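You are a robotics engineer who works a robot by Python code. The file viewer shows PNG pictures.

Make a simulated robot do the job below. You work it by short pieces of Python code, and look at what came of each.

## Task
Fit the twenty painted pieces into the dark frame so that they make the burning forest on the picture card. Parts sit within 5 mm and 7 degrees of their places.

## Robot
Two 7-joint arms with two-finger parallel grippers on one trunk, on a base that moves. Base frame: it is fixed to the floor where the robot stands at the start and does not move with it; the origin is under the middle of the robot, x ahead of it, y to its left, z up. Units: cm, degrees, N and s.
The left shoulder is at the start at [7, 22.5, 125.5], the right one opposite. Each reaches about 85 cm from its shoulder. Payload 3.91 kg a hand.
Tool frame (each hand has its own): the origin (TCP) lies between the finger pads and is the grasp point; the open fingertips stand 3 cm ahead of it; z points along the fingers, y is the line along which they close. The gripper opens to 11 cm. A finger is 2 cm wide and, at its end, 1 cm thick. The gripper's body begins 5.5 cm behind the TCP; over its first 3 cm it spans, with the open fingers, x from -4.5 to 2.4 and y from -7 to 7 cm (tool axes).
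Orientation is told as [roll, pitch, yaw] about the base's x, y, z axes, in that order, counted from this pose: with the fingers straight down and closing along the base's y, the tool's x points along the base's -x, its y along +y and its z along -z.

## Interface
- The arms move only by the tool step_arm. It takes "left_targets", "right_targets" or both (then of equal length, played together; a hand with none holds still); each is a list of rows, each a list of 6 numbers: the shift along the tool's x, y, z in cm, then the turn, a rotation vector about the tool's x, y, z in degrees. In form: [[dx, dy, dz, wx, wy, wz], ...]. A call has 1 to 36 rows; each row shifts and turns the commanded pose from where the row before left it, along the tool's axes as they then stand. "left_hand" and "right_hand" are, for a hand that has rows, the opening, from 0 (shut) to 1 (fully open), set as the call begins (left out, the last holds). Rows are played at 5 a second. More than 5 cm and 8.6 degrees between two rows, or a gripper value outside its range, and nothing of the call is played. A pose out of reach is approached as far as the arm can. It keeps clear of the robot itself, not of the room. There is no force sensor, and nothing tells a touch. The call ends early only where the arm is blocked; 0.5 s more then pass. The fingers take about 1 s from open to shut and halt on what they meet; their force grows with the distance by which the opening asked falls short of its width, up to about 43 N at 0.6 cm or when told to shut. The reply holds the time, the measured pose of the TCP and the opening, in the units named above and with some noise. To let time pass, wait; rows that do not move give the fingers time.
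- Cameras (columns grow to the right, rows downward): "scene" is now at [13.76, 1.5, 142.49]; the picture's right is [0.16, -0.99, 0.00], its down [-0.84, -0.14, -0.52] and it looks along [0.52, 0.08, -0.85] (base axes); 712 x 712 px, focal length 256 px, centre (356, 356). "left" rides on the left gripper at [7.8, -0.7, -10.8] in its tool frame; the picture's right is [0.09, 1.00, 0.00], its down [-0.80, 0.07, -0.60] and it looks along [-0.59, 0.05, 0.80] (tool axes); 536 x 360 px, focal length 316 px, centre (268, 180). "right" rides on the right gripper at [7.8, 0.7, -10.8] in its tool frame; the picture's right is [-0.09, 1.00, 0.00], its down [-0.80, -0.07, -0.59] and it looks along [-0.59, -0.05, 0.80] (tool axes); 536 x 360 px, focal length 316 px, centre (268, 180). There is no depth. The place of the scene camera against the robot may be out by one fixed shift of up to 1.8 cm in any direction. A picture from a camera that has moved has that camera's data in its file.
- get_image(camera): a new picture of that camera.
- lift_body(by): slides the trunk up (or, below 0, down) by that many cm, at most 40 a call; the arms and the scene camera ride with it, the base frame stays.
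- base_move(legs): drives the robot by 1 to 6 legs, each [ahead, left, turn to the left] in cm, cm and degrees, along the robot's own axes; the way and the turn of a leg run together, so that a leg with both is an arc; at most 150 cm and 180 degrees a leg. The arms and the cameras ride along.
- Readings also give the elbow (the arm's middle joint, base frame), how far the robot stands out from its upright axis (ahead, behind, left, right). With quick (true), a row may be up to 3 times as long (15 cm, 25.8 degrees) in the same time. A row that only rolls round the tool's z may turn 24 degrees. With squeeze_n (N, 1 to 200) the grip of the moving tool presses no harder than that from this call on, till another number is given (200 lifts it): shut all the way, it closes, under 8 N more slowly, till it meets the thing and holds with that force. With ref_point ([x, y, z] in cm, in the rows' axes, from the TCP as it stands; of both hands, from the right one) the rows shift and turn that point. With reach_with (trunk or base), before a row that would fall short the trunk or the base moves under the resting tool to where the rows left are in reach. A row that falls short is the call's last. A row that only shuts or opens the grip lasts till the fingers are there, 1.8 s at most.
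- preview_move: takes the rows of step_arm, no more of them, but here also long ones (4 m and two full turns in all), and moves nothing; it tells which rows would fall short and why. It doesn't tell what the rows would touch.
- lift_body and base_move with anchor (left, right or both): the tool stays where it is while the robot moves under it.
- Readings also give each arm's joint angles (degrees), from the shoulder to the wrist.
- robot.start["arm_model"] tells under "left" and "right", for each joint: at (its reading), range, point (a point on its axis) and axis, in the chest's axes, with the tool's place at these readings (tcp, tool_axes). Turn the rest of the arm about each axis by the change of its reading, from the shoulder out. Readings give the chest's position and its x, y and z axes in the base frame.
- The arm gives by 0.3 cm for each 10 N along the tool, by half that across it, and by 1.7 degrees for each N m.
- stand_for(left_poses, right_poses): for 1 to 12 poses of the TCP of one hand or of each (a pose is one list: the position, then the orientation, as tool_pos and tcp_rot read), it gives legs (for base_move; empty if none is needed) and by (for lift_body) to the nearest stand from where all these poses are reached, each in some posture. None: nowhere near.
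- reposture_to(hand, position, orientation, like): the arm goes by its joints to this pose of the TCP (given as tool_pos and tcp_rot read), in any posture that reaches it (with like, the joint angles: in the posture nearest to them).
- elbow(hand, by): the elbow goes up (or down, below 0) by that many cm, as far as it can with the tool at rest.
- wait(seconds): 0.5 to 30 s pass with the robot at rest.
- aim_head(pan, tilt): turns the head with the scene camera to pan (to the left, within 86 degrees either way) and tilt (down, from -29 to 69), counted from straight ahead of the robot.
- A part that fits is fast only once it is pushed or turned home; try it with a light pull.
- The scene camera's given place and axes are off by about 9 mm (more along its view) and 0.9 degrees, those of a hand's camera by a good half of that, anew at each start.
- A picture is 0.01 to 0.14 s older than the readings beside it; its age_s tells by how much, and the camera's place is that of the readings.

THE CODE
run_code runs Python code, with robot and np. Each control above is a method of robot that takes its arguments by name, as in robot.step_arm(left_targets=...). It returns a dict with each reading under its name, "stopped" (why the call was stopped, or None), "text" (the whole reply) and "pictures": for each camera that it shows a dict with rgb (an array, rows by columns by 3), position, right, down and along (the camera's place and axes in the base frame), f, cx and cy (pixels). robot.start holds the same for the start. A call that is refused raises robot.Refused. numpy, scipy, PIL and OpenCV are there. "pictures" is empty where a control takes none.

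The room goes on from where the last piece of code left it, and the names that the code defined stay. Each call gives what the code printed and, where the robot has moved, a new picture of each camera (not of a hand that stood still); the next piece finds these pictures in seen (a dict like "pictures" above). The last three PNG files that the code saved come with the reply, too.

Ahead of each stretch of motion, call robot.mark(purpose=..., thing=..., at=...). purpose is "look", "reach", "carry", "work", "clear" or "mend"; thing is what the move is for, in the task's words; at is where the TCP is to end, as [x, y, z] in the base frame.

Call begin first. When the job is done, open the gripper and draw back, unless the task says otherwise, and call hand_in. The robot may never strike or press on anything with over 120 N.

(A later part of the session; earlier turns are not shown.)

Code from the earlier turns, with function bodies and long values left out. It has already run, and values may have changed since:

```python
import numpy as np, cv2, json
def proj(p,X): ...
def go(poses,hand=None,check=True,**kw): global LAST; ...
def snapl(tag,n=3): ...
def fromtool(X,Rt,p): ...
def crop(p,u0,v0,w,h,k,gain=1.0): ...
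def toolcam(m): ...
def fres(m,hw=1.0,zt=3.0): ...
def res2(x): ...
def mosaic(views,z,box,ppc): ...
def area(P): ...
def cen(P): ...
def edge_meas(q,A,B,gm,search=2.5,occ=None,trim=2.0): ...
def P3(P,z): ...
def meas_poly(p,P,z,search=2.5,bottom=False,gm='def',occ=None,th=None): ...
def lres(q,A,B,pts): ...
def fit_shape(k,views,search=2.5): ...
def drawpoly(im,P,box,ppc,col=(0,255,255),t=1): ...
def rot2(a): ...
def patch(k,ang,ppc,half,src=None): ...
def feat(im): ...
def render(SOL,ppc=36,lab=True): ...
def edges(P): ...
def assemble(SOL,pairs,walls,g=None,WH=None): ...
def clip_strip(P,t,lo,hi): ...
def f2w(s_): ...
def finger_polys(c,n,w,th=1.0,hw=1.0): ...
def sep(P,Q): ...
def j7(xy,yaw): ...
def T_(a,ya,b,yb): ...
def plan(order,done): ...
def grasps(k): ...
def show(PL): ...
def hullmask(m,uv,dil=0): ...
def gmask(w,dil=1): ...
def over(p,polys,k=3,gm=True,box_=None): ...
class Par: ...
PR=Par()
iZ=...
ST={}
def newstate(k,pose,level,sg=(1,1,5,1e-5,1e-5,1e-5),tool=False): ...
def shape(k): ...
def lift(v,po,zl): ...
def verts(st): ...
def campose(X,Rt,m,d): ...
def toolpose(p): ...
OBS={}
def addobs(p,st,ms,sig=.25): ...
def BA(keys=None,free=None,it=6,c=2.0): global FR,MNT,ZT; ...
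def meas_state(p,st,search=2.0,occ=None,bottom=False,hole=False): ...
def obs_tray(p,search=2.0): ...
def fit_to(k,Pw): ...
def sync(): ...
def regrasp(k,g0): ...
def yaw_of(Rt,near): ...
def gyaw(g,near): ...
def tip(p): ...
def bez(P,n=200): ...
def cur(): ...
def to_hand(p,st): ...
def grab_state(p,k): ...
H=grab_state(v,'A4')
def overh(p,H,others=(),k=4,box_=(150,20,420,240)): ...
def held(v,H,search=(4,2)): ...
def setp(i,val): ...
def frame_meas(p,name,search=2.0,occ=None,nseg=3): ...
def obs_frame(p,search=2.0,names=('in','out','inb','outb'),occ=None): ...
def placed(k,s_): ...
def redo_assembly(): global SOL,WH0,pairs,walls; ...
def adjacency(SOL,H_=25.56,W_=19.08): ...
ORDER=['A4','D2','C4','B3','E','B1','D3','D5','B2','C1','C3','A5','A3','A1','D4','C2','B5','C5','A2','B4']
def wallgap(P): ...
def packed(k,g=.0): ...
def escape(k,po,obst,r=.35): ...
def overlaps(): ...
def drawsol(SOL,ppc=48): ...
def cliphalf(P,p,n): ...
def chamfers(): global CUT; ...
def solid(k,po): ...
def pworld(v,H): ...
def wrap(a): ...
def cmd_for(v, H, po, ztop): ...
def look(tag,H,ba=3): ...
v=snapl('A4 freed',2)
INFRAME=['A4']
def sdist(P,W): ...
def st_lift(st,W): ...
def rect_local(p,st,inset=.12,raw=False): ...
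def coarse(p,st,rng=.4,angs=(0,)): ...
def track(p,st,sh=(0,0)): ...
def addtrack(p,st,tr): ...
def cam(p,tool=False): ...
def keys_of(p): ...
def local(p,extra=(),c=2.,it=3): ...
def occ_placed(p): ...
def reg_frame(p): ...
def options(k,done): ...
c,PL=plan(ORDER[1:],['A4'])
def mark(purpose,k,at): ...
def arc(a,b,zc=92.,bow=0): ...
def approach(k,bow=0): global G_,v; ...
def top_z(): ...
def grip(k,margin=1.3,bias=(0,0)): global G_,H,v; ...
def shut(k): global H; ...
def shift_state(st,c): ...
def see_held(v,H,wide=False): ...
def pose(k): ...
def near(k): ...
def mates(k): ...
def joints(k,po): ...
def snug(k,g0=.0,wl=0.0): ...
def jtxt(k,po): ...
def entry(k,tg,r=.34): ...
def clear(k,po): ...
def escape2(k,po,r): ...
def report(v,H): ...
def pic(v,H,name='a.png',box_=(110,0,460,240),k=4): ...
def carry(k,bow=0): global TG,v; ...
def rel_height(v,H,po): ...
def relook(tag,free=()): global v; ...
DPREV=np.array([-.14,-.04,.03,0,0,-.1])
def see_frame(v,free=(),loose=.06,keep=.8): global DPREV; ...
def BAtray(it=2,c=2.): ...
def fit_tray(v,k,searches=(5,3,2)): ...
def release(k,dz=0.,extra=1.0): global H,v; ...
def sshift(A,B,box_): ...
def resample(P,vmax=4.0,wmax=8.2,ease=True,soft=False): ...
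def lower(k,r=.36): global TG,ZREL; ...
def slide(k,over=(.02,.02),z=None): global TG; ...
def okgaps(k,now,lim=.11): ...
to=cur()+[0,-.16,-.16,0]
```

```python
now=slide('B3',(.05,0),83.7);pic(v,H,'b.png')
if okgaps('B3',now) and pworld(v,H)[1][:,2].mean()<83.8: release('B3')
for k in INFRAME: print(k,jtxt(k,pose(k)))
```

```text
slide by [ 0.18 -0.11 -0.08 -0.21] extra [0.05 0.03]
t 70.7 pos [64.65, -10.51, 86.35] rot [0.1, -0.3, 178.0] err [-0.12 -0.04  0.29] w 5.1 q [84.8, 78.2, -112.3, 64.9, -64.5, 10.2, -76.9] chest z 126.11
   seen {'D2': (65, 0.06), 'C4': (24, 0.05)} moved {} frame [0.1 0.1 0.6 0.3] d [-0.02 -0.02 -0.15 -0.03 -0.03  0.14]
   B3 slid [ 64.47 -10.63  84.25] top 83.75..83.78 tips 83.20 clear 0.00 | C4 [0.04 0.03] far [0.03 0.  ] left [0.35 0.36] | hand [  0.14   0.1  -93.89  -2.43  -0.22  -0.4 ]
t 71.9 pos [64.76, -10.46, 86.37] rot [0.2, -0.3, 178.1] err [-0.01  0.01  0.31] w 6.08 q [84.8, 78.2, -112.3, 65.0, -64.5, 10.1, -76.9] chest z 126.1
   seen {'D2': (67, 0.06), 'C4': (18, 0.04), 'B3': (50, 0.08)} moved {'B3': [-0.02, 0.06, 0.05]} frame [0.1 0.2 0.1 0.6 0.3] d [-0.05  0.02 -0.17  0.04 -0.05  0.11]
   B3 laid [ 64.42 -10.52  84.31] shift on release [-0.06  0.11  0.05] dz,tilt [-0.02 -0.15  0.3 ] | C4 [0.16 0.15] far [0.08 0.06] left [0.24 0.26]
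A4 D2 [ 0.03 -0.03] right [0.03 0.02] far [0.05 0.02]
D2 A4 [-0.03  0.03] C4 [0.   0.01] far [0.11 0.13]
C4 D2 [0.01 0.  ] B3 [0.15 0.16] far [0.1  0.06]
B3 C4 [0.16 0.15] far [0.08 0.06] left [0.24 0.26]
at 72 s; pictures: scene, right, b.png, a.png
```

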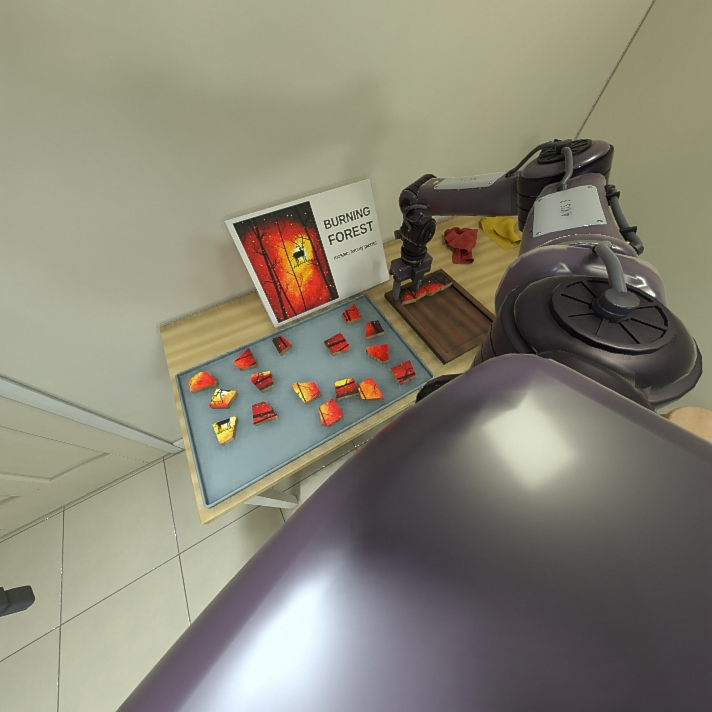

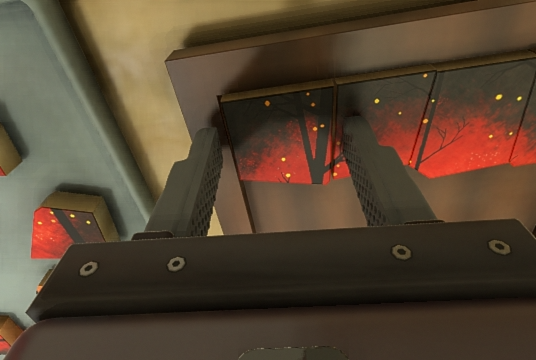

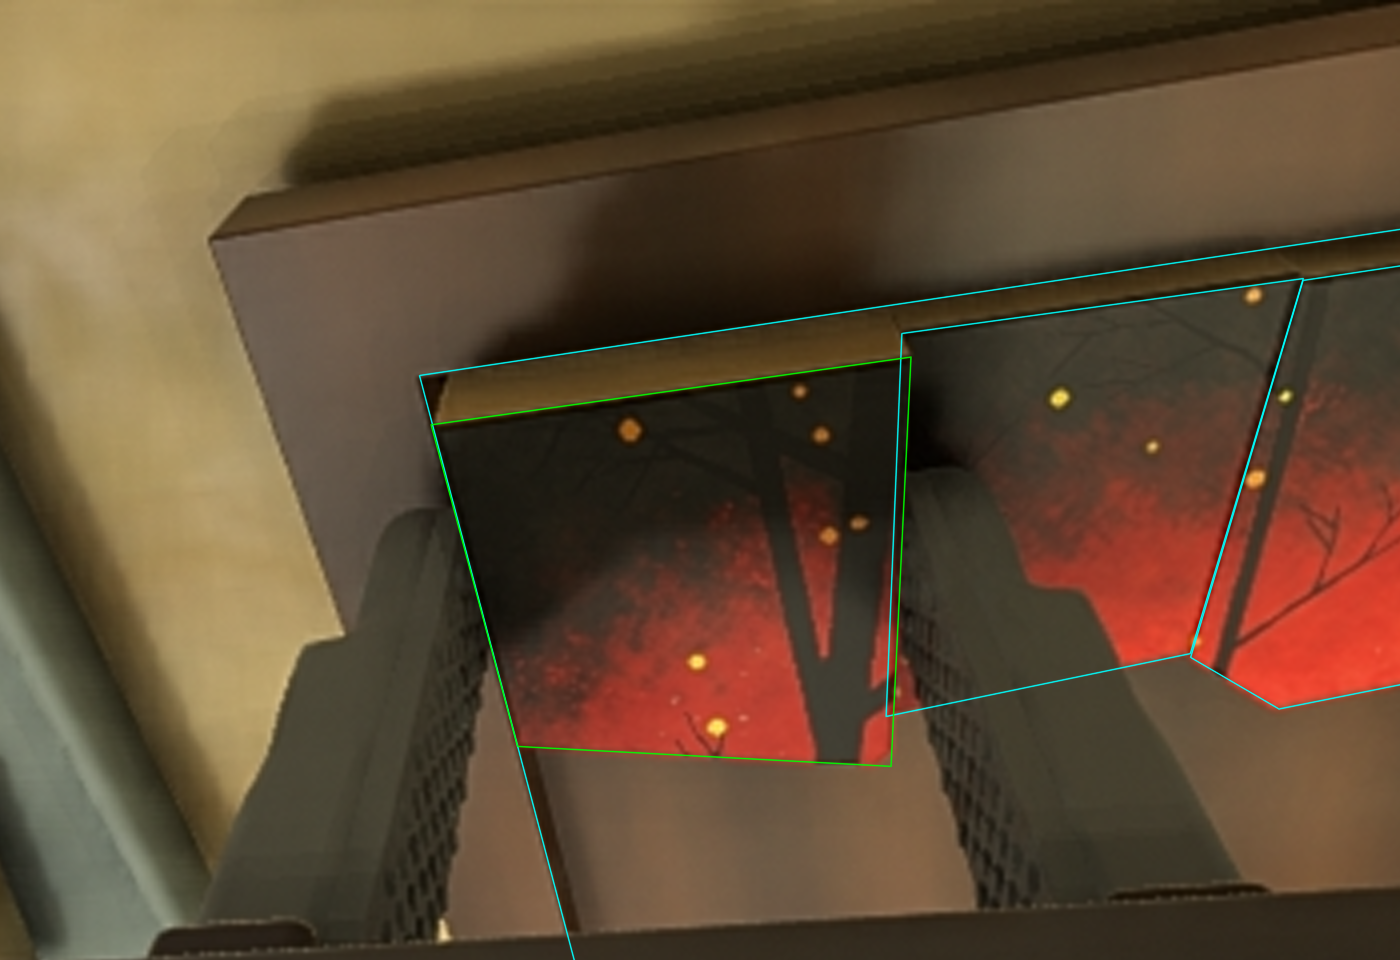

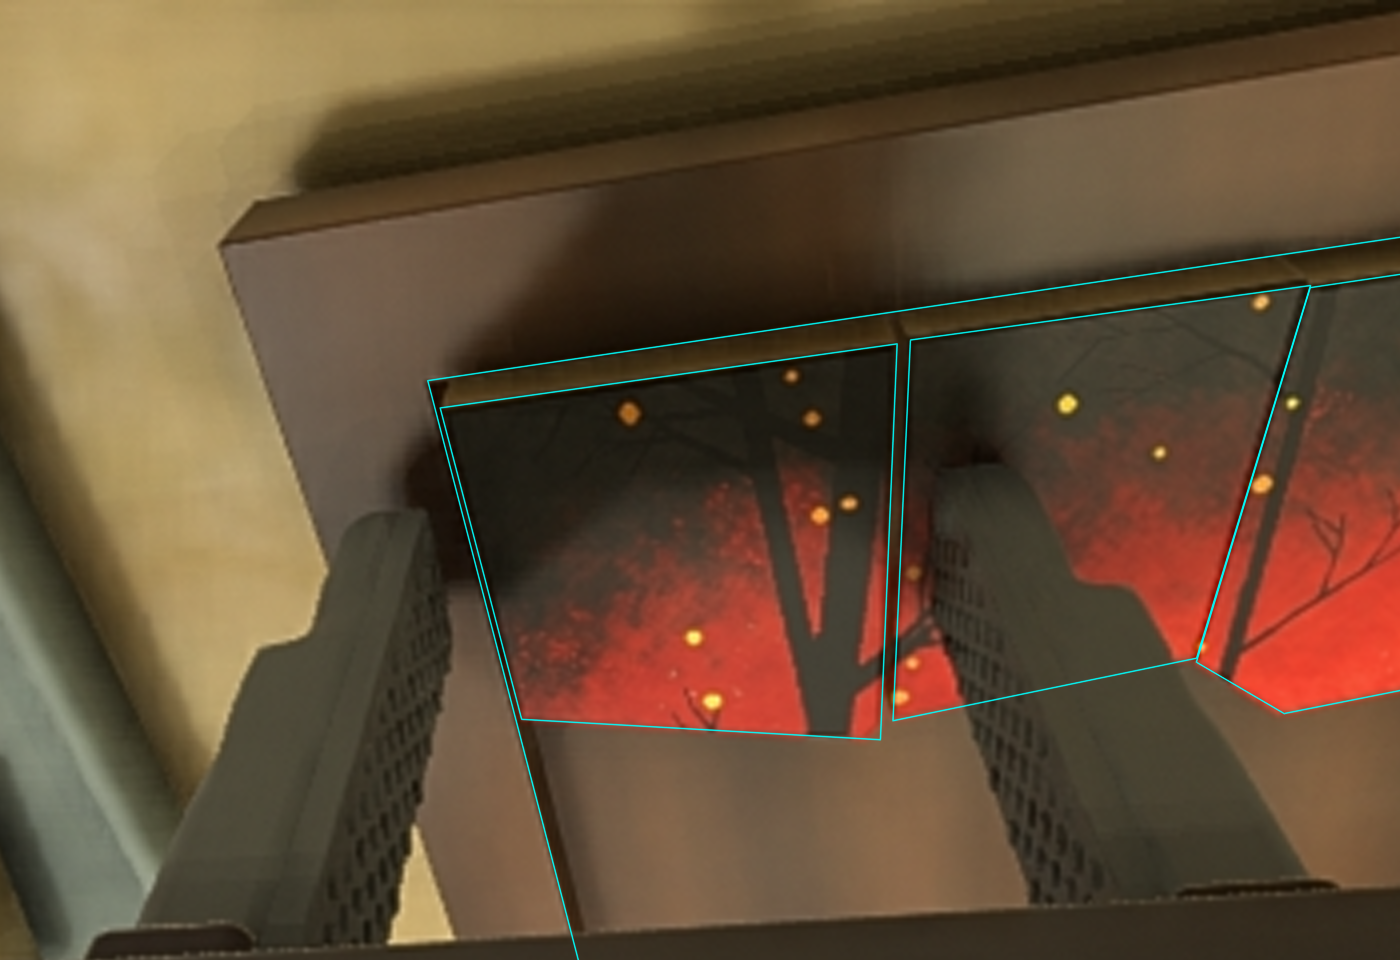

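```python
DEPTH=.42
def rel_height(v,H,po):
    k=H['k'];now,V=pworld(v,H);X,Rt=toolpose(v);R_=rot2(wrap(po[2]-now[2]))
    c=po[:2]+R_@(X[:2]-now[:2]);n=R_@Rt[:2,1];depth=V[:,2].mean()-(tip(v)[2]-3)
    d=min([sep(F_,solid(o,pose(o))) for F_ in finger_polys(c,n/np.linalg.norm(n),v['w']+.1,1.55) for o in near(k)]+[9])
    return max(top_z()+.1,(top_z()+.26 if d<.12 else PR.x[iZ['rim']]+.3)+depth)
approach('E')
```

```text
t 76.2 pos [45.2, 20.68, 87.38] rot [-0.1, 0.0, 78.2] err [-0.14 -0.25  0.16] w 6.13 q [86.6, 66.9, -113.4, 126.3, -68.7, -16.8, 90.3] chest z 125.67
E edges 5 of 5 worst 0.24 d [-0.06 -0.01  0.   -0.09  0.02 -0.06]
at 76 s; pictures: scene, right, a.png
```

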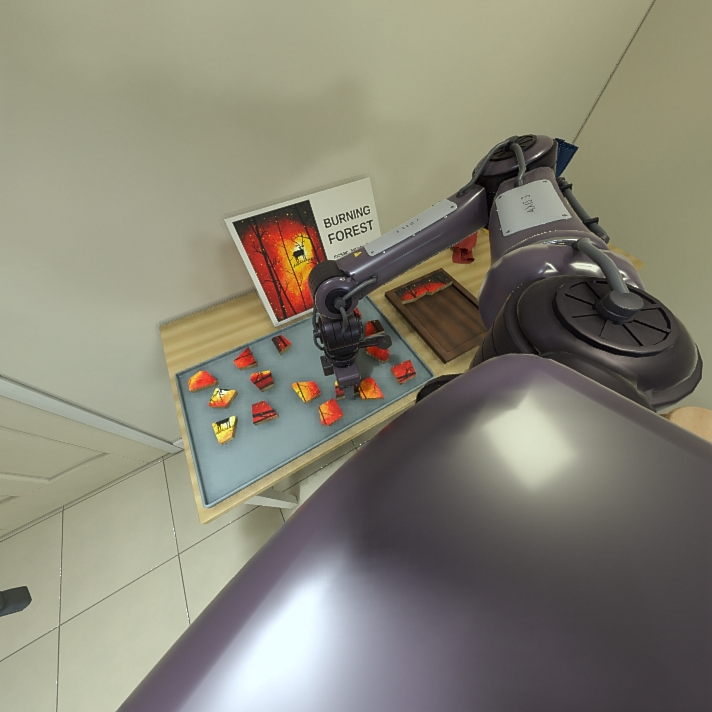

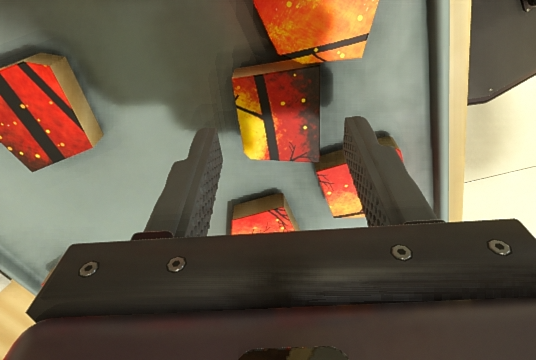

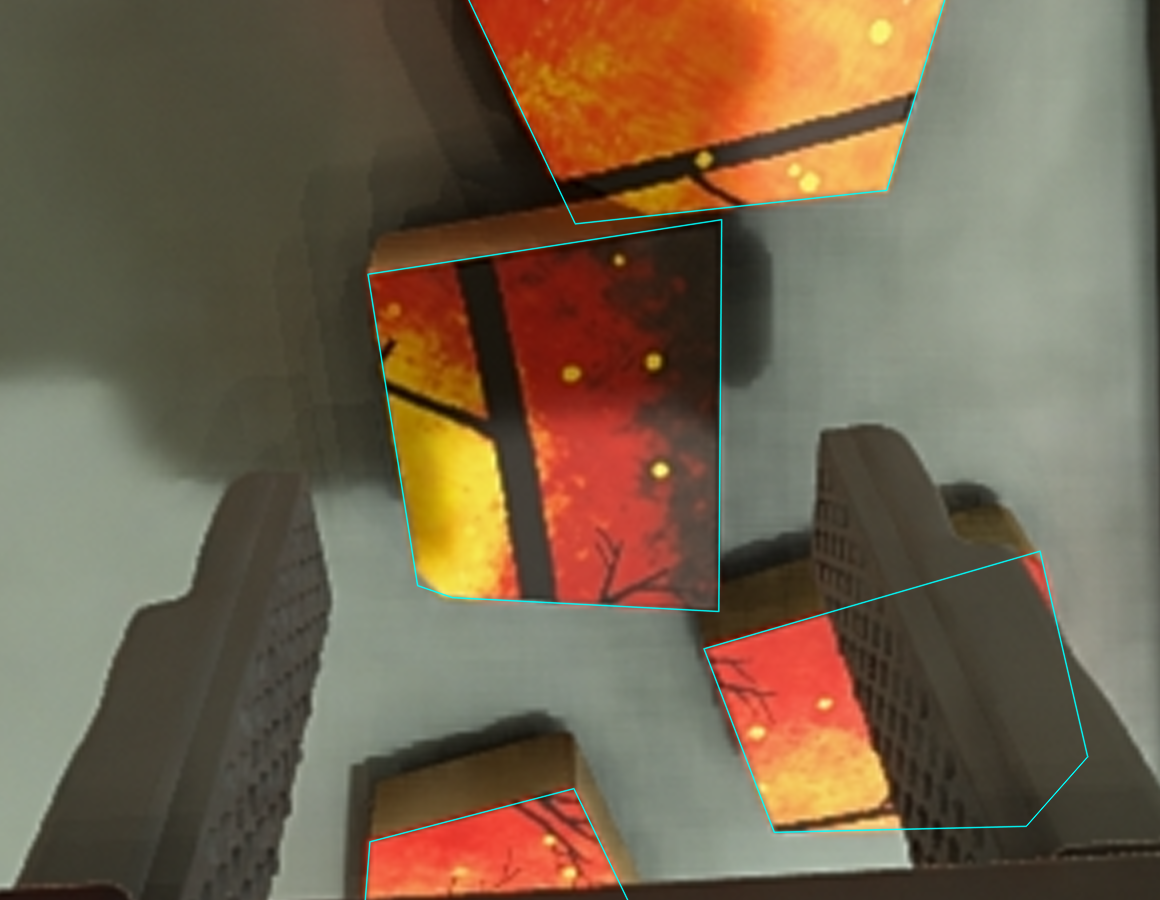

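```python
def topnow(): return pworld(v,H)[1][:,2]
def put(k,over=(.07,.07)):
    assert np.abs(DPREV[:3]).max()<.4 and np.ptp(topnow())<.25,'odd view or tilt'
    now=lower(k);pic(v,H,'b.png')
    if topnow().mean()>ZREL+.25 or clear(k,now)<-.04 or np.ptp(topnow())>.25: print('NOT DOWN',ZREL);return False
    return finish(k,over)
def finish(k,over=(.07,.07)):
    for i in range(2):
        now=slide(k,over if i==0 else (.02,.02))
        if okgaps(k,now): release(k);return True
    pic(v,H);print('NOT SNUG');return False
def state():
    for k in INFRAME[-6:]: print(k,'vs packed',(pose(k)-packed(k)+[0,0,180])%[1e9,1e9,360]-[0,0,180] if False else np.r_[(pose(k)-packed(k))[:2],wrap(pose(k)[2]-packed(k)[2])],jtxt(k,pose(k)))
grip('E');carry('E');put('E');state()
```

```text
t 77.5 pos [45.35, 20.8, 84.56] rot [0.0, 0.0, 78.1] err [-0.08 -0.16 -0.01] w 5.81 q [82.7, 64.8, -114.6, 122.7, -64.4, -19.1, 87.9] chest z 125.67
E edges 4 of 5 worst 0.15 d [-0.15 -0.04  0.04 -0.11 -0.06  0.  ]
grip error [-0.03  0.07 -0.14 -0.23]
t 79.1 pos [45.26, 20.94, 84.64] rot [0.1, 0.1, 78.0] err [-0.17 -0.02  0.07] w 4.47 q [83.3, 64.3, -115.1, 122.5, -64.5, -18.6, 88.3] chest z 125.67
width 4.47 expected 4.51
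target [ 58.98 -25.19 103.48] packed [ 59.03 -25.2  103.6 ] entry clear 0.22 A4 [-0.    0.02] right [ 0.01 -0.  ]
t 83.2 pos [58.69, -24.83, 87.83] rot [0.0, -0.1, -178.6] err [-0.09 -0.12  0.03] w 4.47 q [80.1, 88.0, -108.4, 52.1, -66.6, 16.7, -102.0] chest z 125.77
   in hand (np.float32(0.95344925), np.float64(-0.041666666666666664), np.float64(-0.08333333333333333), np.float64(0.0))
   seen {'A4': (28, 0.15), 'D2': (39, 0.09), 'C4': (28, 0.05)} moved {} frame [0.1 0.1 0.3 0. ] d [-0.08  0.01  0.03  0.03 -0.02  0.09]
   E above [ 58.82 -24.91 103.27] top 85.43..85.46 tips 84.86 clear 0.14 | A4 [0.15 0.14] right [0.31 0.28] | hand [ -0.21   0.1  -78.22  -2.41   0.2    0.13]
lower by [-0.08 -0.03 -2.33  0.27] entry clear 0.23 aim [ 58.74 -24.94 103.53]
t 84.7 pos [58.48, -24.91, 85.52] rot [-0.1, 0.0, -178.1] err [-0.21 -0.16  0.04] w 4.47 q [75.6, 85.7, -110.4, 50.8, -60.9, 20.2, -99.6] chest z 125.78
   seen {'A4': (28, 0.14), 'D2': (39, 0.08), 'C4': (22, 0.06)} moved {} frame [0.1 0.1 0.1 0.1 0. ] d [ 0.08  0.08 -0.03 -0.11  0.03  0.08]
   E low [ 58.78 -24.92 103.75] top 83.06..83.09 tips 82.49 clear 0.18 | A4 [0.18 0.21] right [0.28 0.29] | hand [ -0.21   0.1  -78.23  -2.41   0.19   0.15]
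slide by [ 0.28 -0.33  0.04 -0.21] extra [ 0.08 -0.07]
t 85.4 pos [58.68, -25.1, 85.63] rot [-0.1, -0.2, -178.7] err [-0.29 -0.03  0.11] w 4.47 q [75.1, 84.3, -110.6, 48.3, -61.2, 21.5, -99.8] chest z 125.39
   seen {'A4': (22, 0.11), 'D2': (43, 0.07), 'C4': (24, 0.07)} moved {} frame [0.1 0.1 0.1 0. ] d [ 0.1   0.04 -0.13 -0.19  0.08  0.11]
   E slid [ 58.98 -25.16 103.2 ] top 83.06..83.12 tips 82.50 clear -0.00 | A4 [ 0.01 -0.01] right [0.06 0.02] | hand [ -0.21   0.1  -78.22  -2.41   0.2    0.13]
t 86.6 pos [58.98, -25.14, 85.55] rot [0.0, -0.3, -178.7] err [ 0.01 -0.07  0.03] w 5.44 q [75.2, 84.1, -110.7, 48.0, -61.3, 21.5, -99.8] chest z 125.39
   seen {'A4': (27, 0.12), 'D2': (43, 0.07), 'C4': (22, 0.06), 'E': (45, 0.08)} moved {'A4': [0.04, -0.0, 0.12], 'E': [-0.2, 0.0, 0.05]} frame [0.1 0.1 0. ] d [-0.08  0.03 -0.09 -0.05  0.06  0.21]
   E laid [ 59.   -25.15 103.25] shift on release [0.02 0.01 0.05] dz,tilt [ 0.03 -0.04 -0.05] | A4 [0.03 0.01] right [0.06 0.03]
A4 vs packed [-0.01  0.    0.05] D2 [0.03 0.01] E [0.01 0.03] right [-0.02  0.  ] far [0.01 0.01]
D2 vs packed [-0.11  0.03  0.1 ] A4 [0.01 0.03] C4 [0.02 0.02] far [0.11 0.11]
C4 vs packed [-0.08  0.05 -0.37] D2 [0.02 0.02] B3 [0.16 0.18] far [0.09 0.06]
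B3 vs packed [-0.07  0.23 -0.12] C4 [0.18 0.16] far [0.08 0.06] left [0.24 0.26]
E vs packed [-0.03  0.05 -0.35] A4 [0.03 0.01] right [0.06 0.03]
at 87 s; pictures: scene, right, b.png, a.png
```

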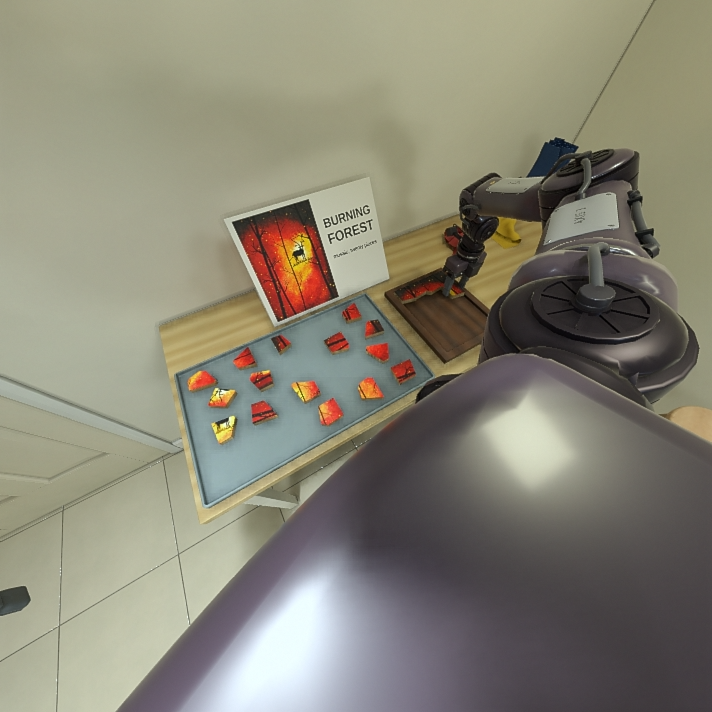

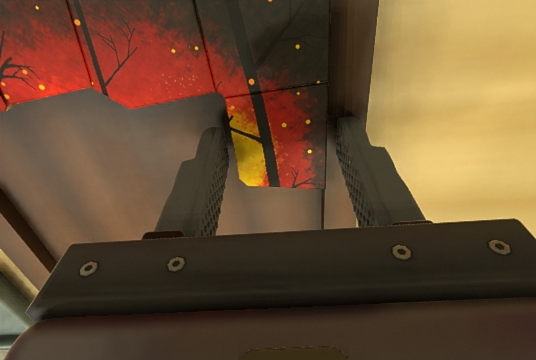

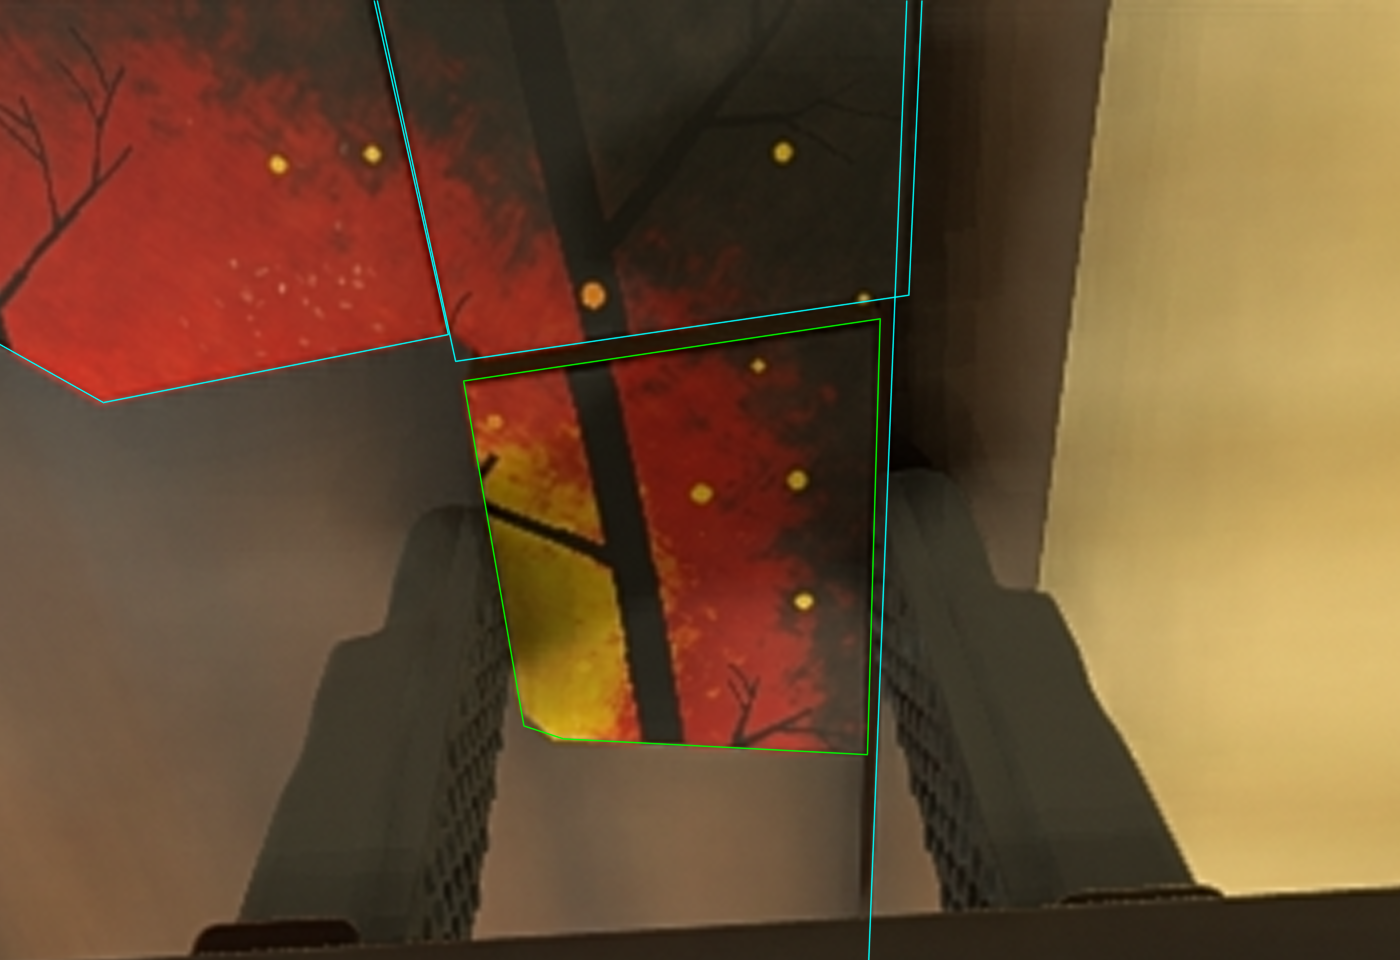

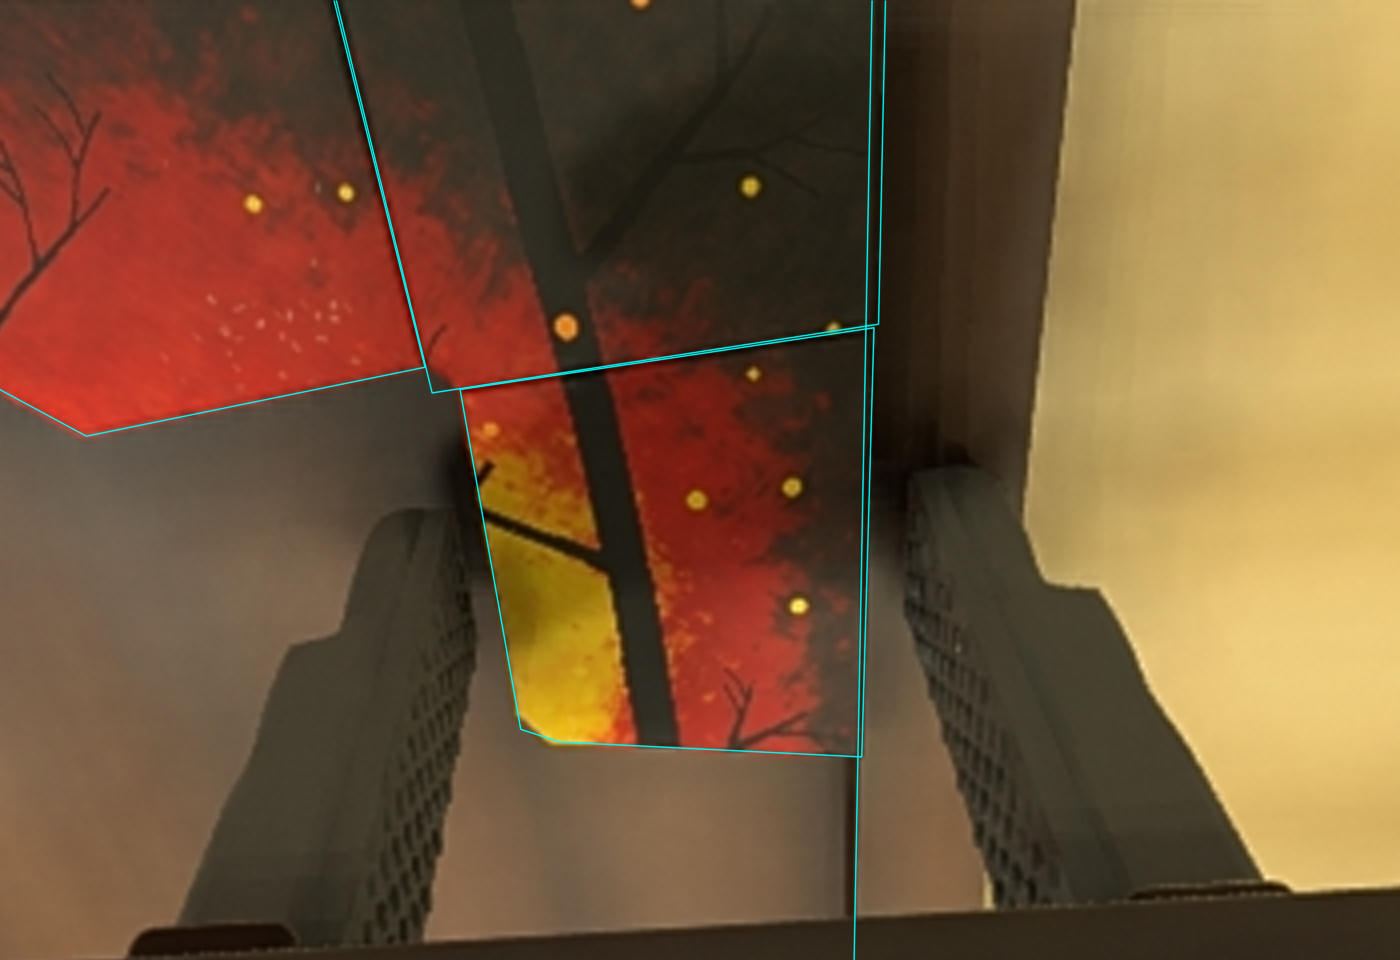

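```python
FSG=np.array([.11,.11,.08,.14,.14,.16])
def release(k,dz=0.,extra=1.0):
    global v,H
    last=pworld(v,H)[0];to=cur()+[0,0,dz,0];mark('clear',k,to)
    go([to,to,to],hand=(v['w']+extra)/11,check=False)
    v=snapl(k+' freed',2);v['gm']=gmask(v['w']);H=None
    ST[k]=newstate(k,last,'top',(.3,.3,3,1e-5,1e-5,1e-5));cam(v)
    V=verts(ST[k]);v['hm']=hullmask(np.zeros((360,536),np.uint8),proj(cam(v),V),3)
    see_frame(v,near(k),.04);del v['hm']
    c=coarse(v,ST[k],.5,(-3,-1.5,0,1.5,3));shift_state(ST[k],c)
    for _ in range(2): addtrack(v,ST[k],track(v,ST[k]));local(v,list(v['inframe'].values())+[ST[k]])
    INFRAME.append(k)
    t=newstate(k,pose(k),'top',(.3,.3,3,.5,5,5));addtrack(v,t,track(v,ST[k]));BA([(id(v),id(t),'t')],free=t['i'],it=4);del OBS[(id(v),id(t),'t')]
    print('  ',k,'laid',pose(k),'match %.2f'%c[0],'shift on release',pose(k)-last,'dz,tilt',PR.x[t['i']][3:],'|',jtxt(k,pose(k)));pic(v,None)
approach('B1')
```

```text
t 92.1 pos [57.49, 49.39, 87.01] rot [-0.1, -0.3, -119.4] err [-0.13 -0.22 -0.21] w 6.33 q [88.8, 5.8, -114.2, 64.0, -67.4, 9.3, -68.4] chest z 125.71
B1 edges 4 of 4 worst 0.25 d [-0.07  0.12  0.05 -0.01 -0.01 -0.1 ]
at 92 s; pictures: scene, right, a.png
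```

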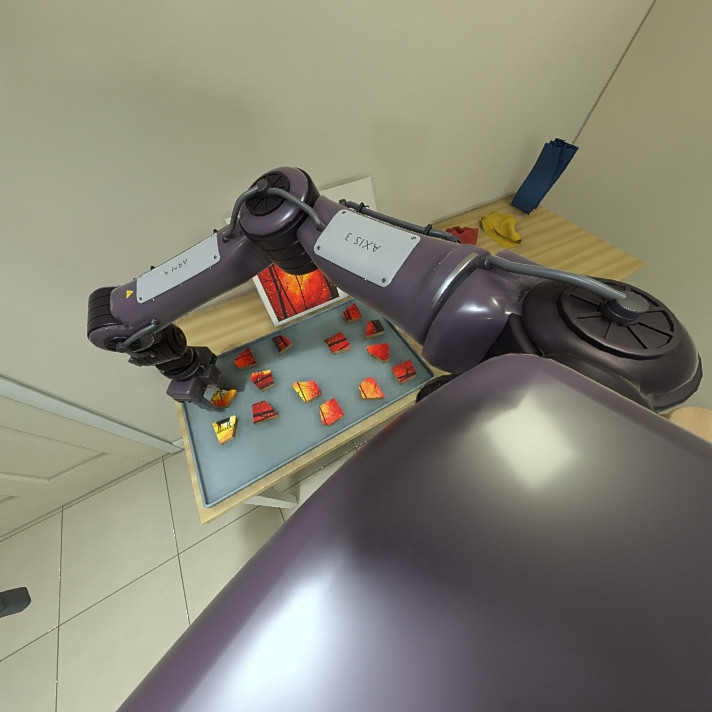

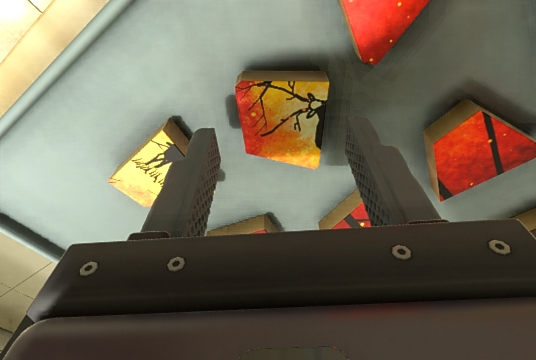

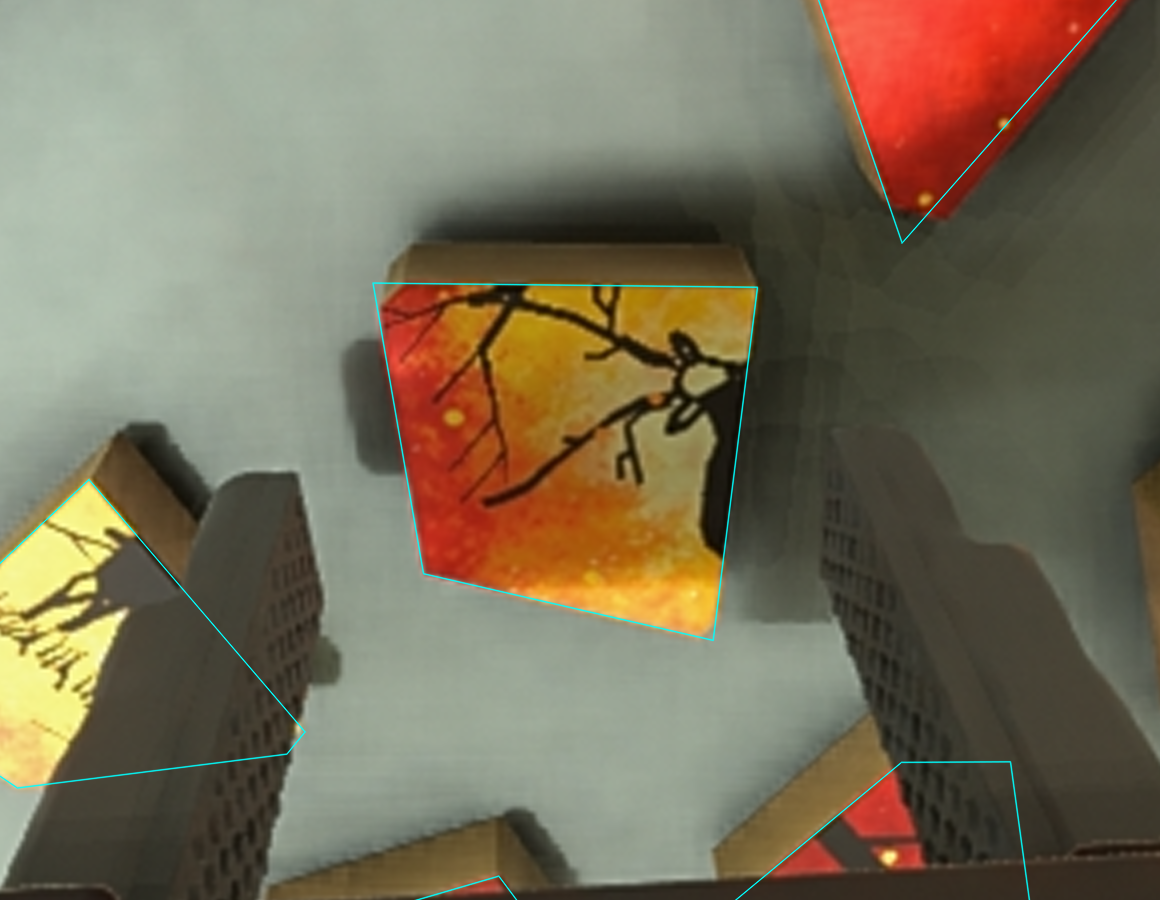

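```python
grip('B1');carry('B1');put('B1');state()
```

```text
t 93.1 pos [57.55, 49.2, 84.75] rot [0.0, 0.0, -118.3] err [-0.13 -0.22 -0.15] w 6.04 q [86.5, 5.0, -115.8, 61.5, -65.1, 8.8, -70.8] chest z 125.71
B1 edges 4 of 4 worst 0.11 d [ 0.11  0.14  0.04  0.02 -0.    0.09]
grip error [0.18 0.03 0.06 0.34]
t 95.1 pos [57.53, 49.16, 84.76] rot [0.0, 0.1, -118.1] err [-0.15 -0.26 -0.14] w 4.59 q [86.6, 5.2, -115.7, 61.8, -65.0, 8.6, -70.7] chest z 125.71
width 4.59 expected 4.68
target [  59.14  -20.36 -143.25] packed [  59.26  -20.43 -142.87] entry clear 0.21 D2 [-0.  0.] E [-0.    0.01]
t 100.7 pos [58.65, -20.18, 87.95] rot [0.1, 0.1, 98.7] err [-0.19 -0.06 -0.05] w 4.61 q [88.5, 91.3, -113.0, 64.6, -67.6, 10.1, -11.5] chest z 125.65
   in hand (np.float32(0.9552345), np.float64(0.16666666666666666), np.float64(0.0), np.float64(1.5))
   seen {'A4': (40, 0.13), 'D2': (46, 0.05), 'C4': (14, 0.03), 'E': (27, 0.05)} moved {} frame [0.1 0.  0.1 0.1] d [-0.05 -0.08 -0.03 -0.08 -0.14 -0.05]
   B1 above [  58.64  -20.25 -142.57] top 85.27..85.29 tips 84.92 clear 0.11 | D2 [0.45 0.51] E [0.1  0.16] | hand [  0.01  -0.04 118.78  -2.64  -0.04   0.04]
lower by [ 0.22  0.11 -1.66 -0.65] entry clear 0.23 aim [  58.86  -20.14 -143.22]
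t 102.1 pos [58.95, -20.06, 86.29] rot [0.2, 0.1, 98.1] err [-0.11 -0.05 -0.05] w 4.61 q [86.1, 89.7, -114.6, 63.8, -64.0, 12.0, -9.4] chest z 125.65
   seen {'A4': (44, 0.09), 'D2': (46, 0.06), 'C4': (14, 0.03), 'E': (25, 0.08)} moved {} frame [0.  0.  0.1] d [-0.24 -0.03  0.01 -0.07 -0.14  0.02]
   B1 low [  58.75  -20.08 -143.1 ] top 83.65..83.68 tips 83.30 clear 0.29 | D2 [0.35 0.36] E [0.29 0.31] | hand [  0.01  -0.04 118.78  -2.64  -0.03   0.04]
slide by [ 0.53 -0.37 -0.04 -0.15] extra [ 0.15 -0.1 ]
t 103.1 pos [59.22, -20.39, 86.29] rot [0.3, 0.0, 97.5] err [-0.37 -0.01 -0.01] w 4.61 q [85.5, 88.1, -114.9, 61.2, -63.9, 13.5, -9.4] chest z 125.65
   seen {'A4': (46, 0.08), 'D2': (46, 0.08), 'C4': (8, 0.02), 'E': (34, 0.08)} moved {'D2': [0.06, 0.0, -0.1]} frame [0. 0. 0.] d [-0.07  0.   -0.02 -0.08 -0.18  0.01]
   B1 slid [  59.18  -20.38 -143.71] top 83.62..83.64 tips 83.27 clear -0.00 | D2 [0.05 0.03] E [ 0. -0.] | hand [  0.01  -0.04 118.78  -2.64  -0.02   0.03]
t 104.4 pos [59.39, -20.51, 86.43] rot [0.0, 0.1, 97.6] err [-0.2  -0.13  0.13] w 5.58 q [85.5, 88.2, -114.8, 61.1, -63.7, 13.5, -9.6] chest z 125.65
   seen {'A4': (48, 0.08), 'D2': (40, 0.09), 'E': (41, 0.09)} moved {} frame [0.1 0.  0. ] d [-0.17 -0.03 -0.17 -0.06 -0.1  -0.03]
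   B1 laid [  59.14  -20.35 -143.04] match 0.95 shift on release [-0.04  0.03  0.67] dz,tilt [0.01 0.16 0.2 ] | D2 [0.05 0.07] E [0.   0.05]
A4 vs packed [-0.02 -0.   -0.14] D2 [ 0.03 -0.  ] E [0.02 0.04] right [-0.01 -0.01] far [0.03 0.01]
D2 vs packed [-0.05  0.03  0.02] A4 [-0.    0.03] B1 [0.07 0.05] C4 [0.01 0.01] far [0.05 0.05]
C4 vs packed [-0.07  0.06 -0.39] D2 [0.01 0.01] B3 [0.09 0.12] far [0.09 0.05]
B3 vs packed [-0.05  0.18 -0.18] C4 [0.12 0.09] far [0.07 0.04] left [0.3  0.32]
E vs packed [-0.06  0.04 -0.5 ] A4 [0.04 0.02] B1 [0.05 0.  ] right [0.07 0.02]
B1 vs packed [-0.12  0.07 -0.17] D2 [0.05 0.07] E [0.   0.05]
at 104 s; pictures: scene, right, b.png, a.png
```

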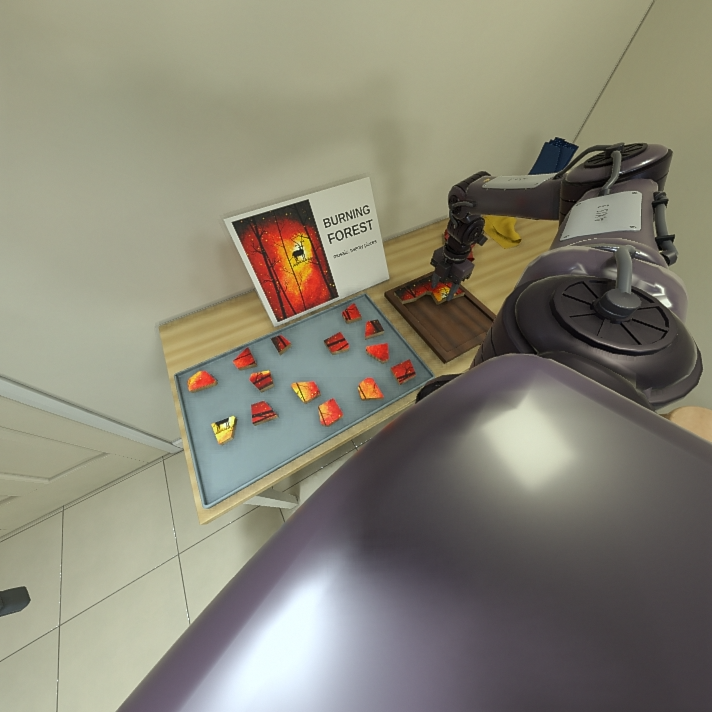

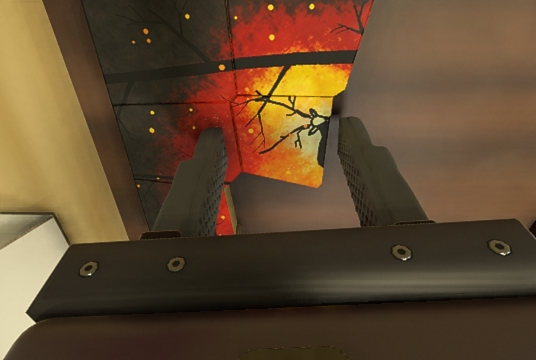

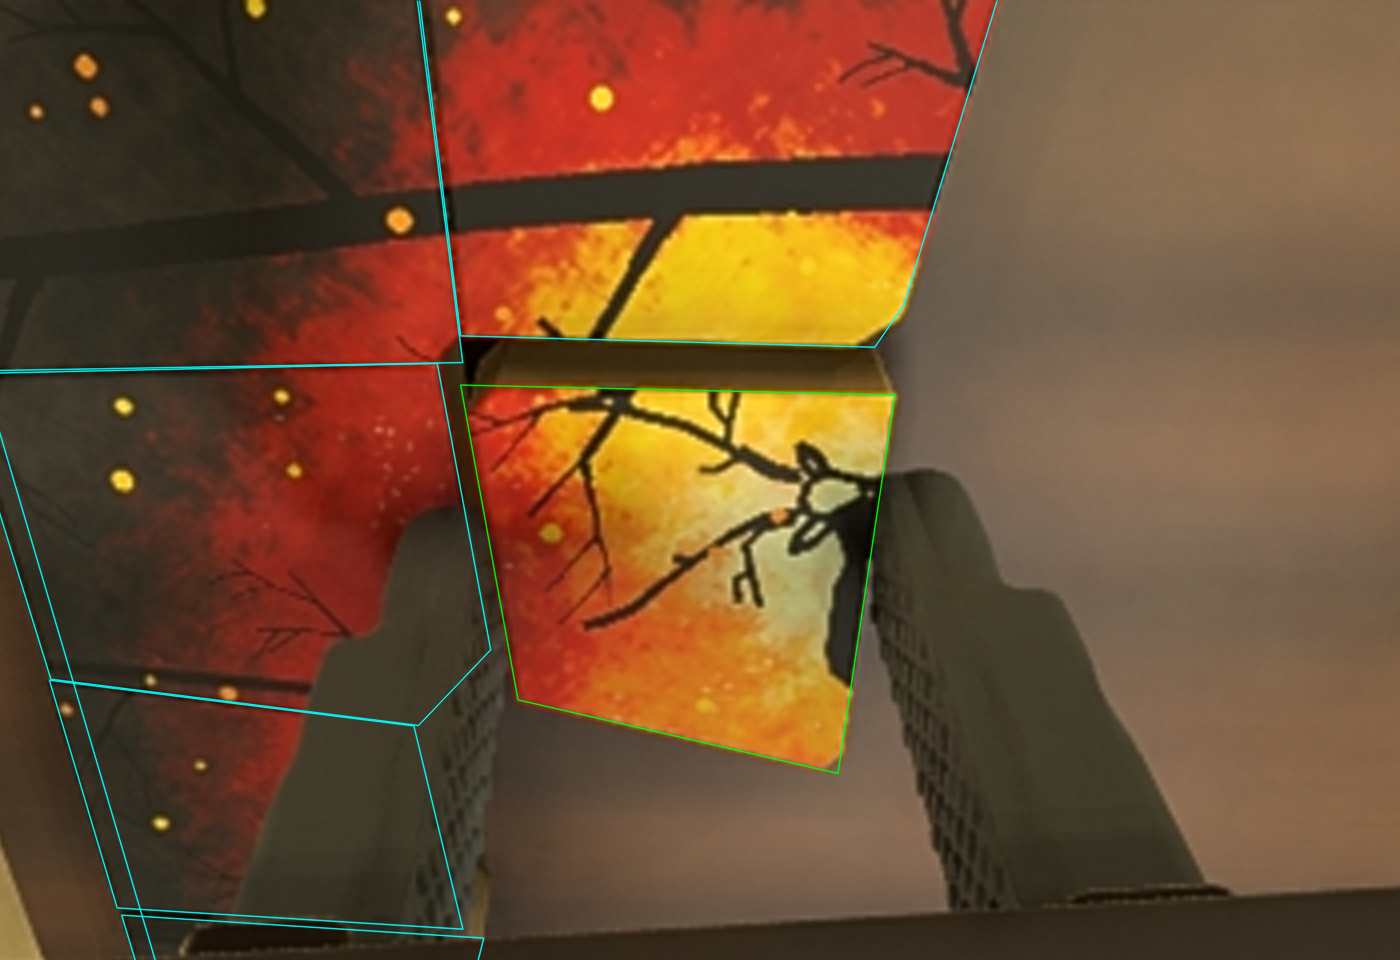

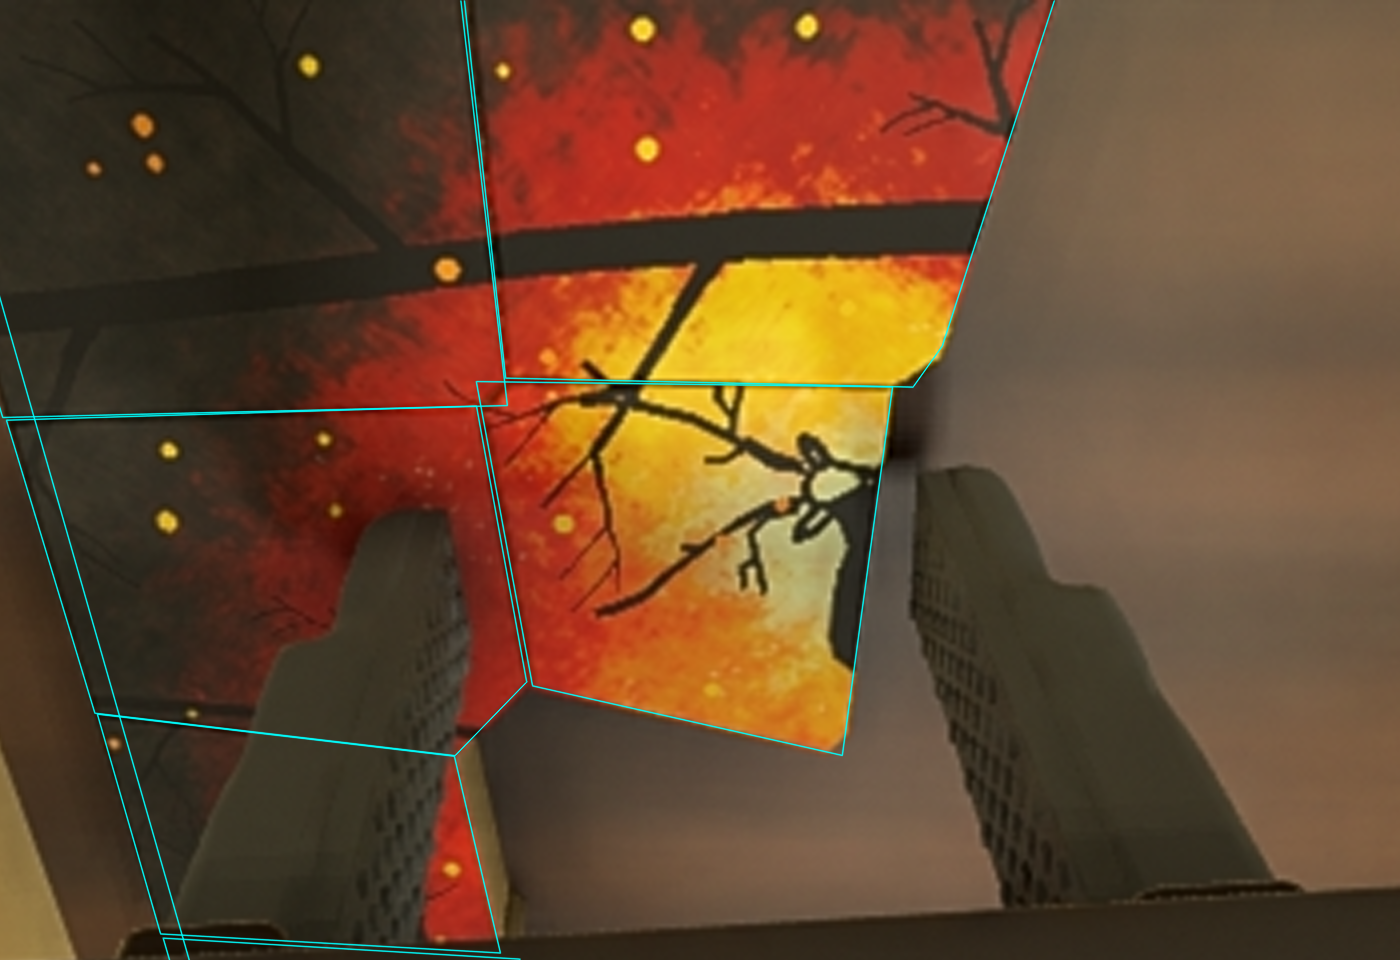

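```python
_opt=options
def options(k,done): return [o for o in _opt(k,done) if o['g']['kind']=='e' or o['g']['mg']>.55]
def replan():
    global PL
    sync();c,PL=plan([k for k in ORDER if k not in INFRAME],INFRAME);return PL
show(replan())
approach('D3')
```

```text
D3 e4 v2 w 5.57 al 0 off 1.15 yaw -195 -> -373 DROP clear 3.8
D5 e1 v3 w 5.82 al 0 off 1.41 yaw -375 -> -281 DROP clear 1.7
B2 e3 v1 w 5.29 al 0 off 0.24 yaw -286 -> -197 free clear 1.4
C1 e4 v2 w 5.24 al 0 off -0.88 yaw -174 -> -166 DROP clear 2.0
C3 e0 v3 w 5.20 al 0 off -0.34 yaw -168 -> -345 DROP clear 5.2
A5 e3 e1 w 4.78 al 1 off 0.02 yaw -365 -> -177 DROP clear 4.1
A3 e0 v3 w 5.62 al 0 off -0.51 yaw -68 -> -251 DROP clear 5.3
A1 e0 v5 w 5.88 al 0 off -0.29 yaw -159 -> -163 DROP clear 4.9
D4 e0 v3 w 5.67 al 0 off 0.03 yaw -115 -> -290 DROP clear 4.5
C2 e2 e0 w 4.93 al 3 off 0.03 yaw -277 -> -178 DROP clear 9.0
B5 e4 v1 w 5.39 al 0 off 0.56 yaw -214 -> -205 free clear 3.6
C5 e0 v3 w 5.69 al 0 off 0.05 yaw -156 -> -152 DROP clear 6.5
A2 e2 v1 w 5.80 al 0 off -0.29 yaw -241 -> -332 DROP clear 9.0
B4 e4 e2 w 5.58 al 5 off 0.02 yaw -355 -> -268 DROP clear 9.0
t 108.6 pos [39.89, 27.31, 87.21] rot [0.2, -0.1, 165.1] err [-0.14  0.06 -0.01] w 7.19 q [82.9, 50.7, -110.6, 129.6, -72.2, -19.9, 23.1] chest z 125.53
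D3 edges 5 of 5 worst 0.3 d [-0.02  0.   -0.04  0.1   0.09  0.1 ]
at 109 s; pictures: scene, right, a.png
```

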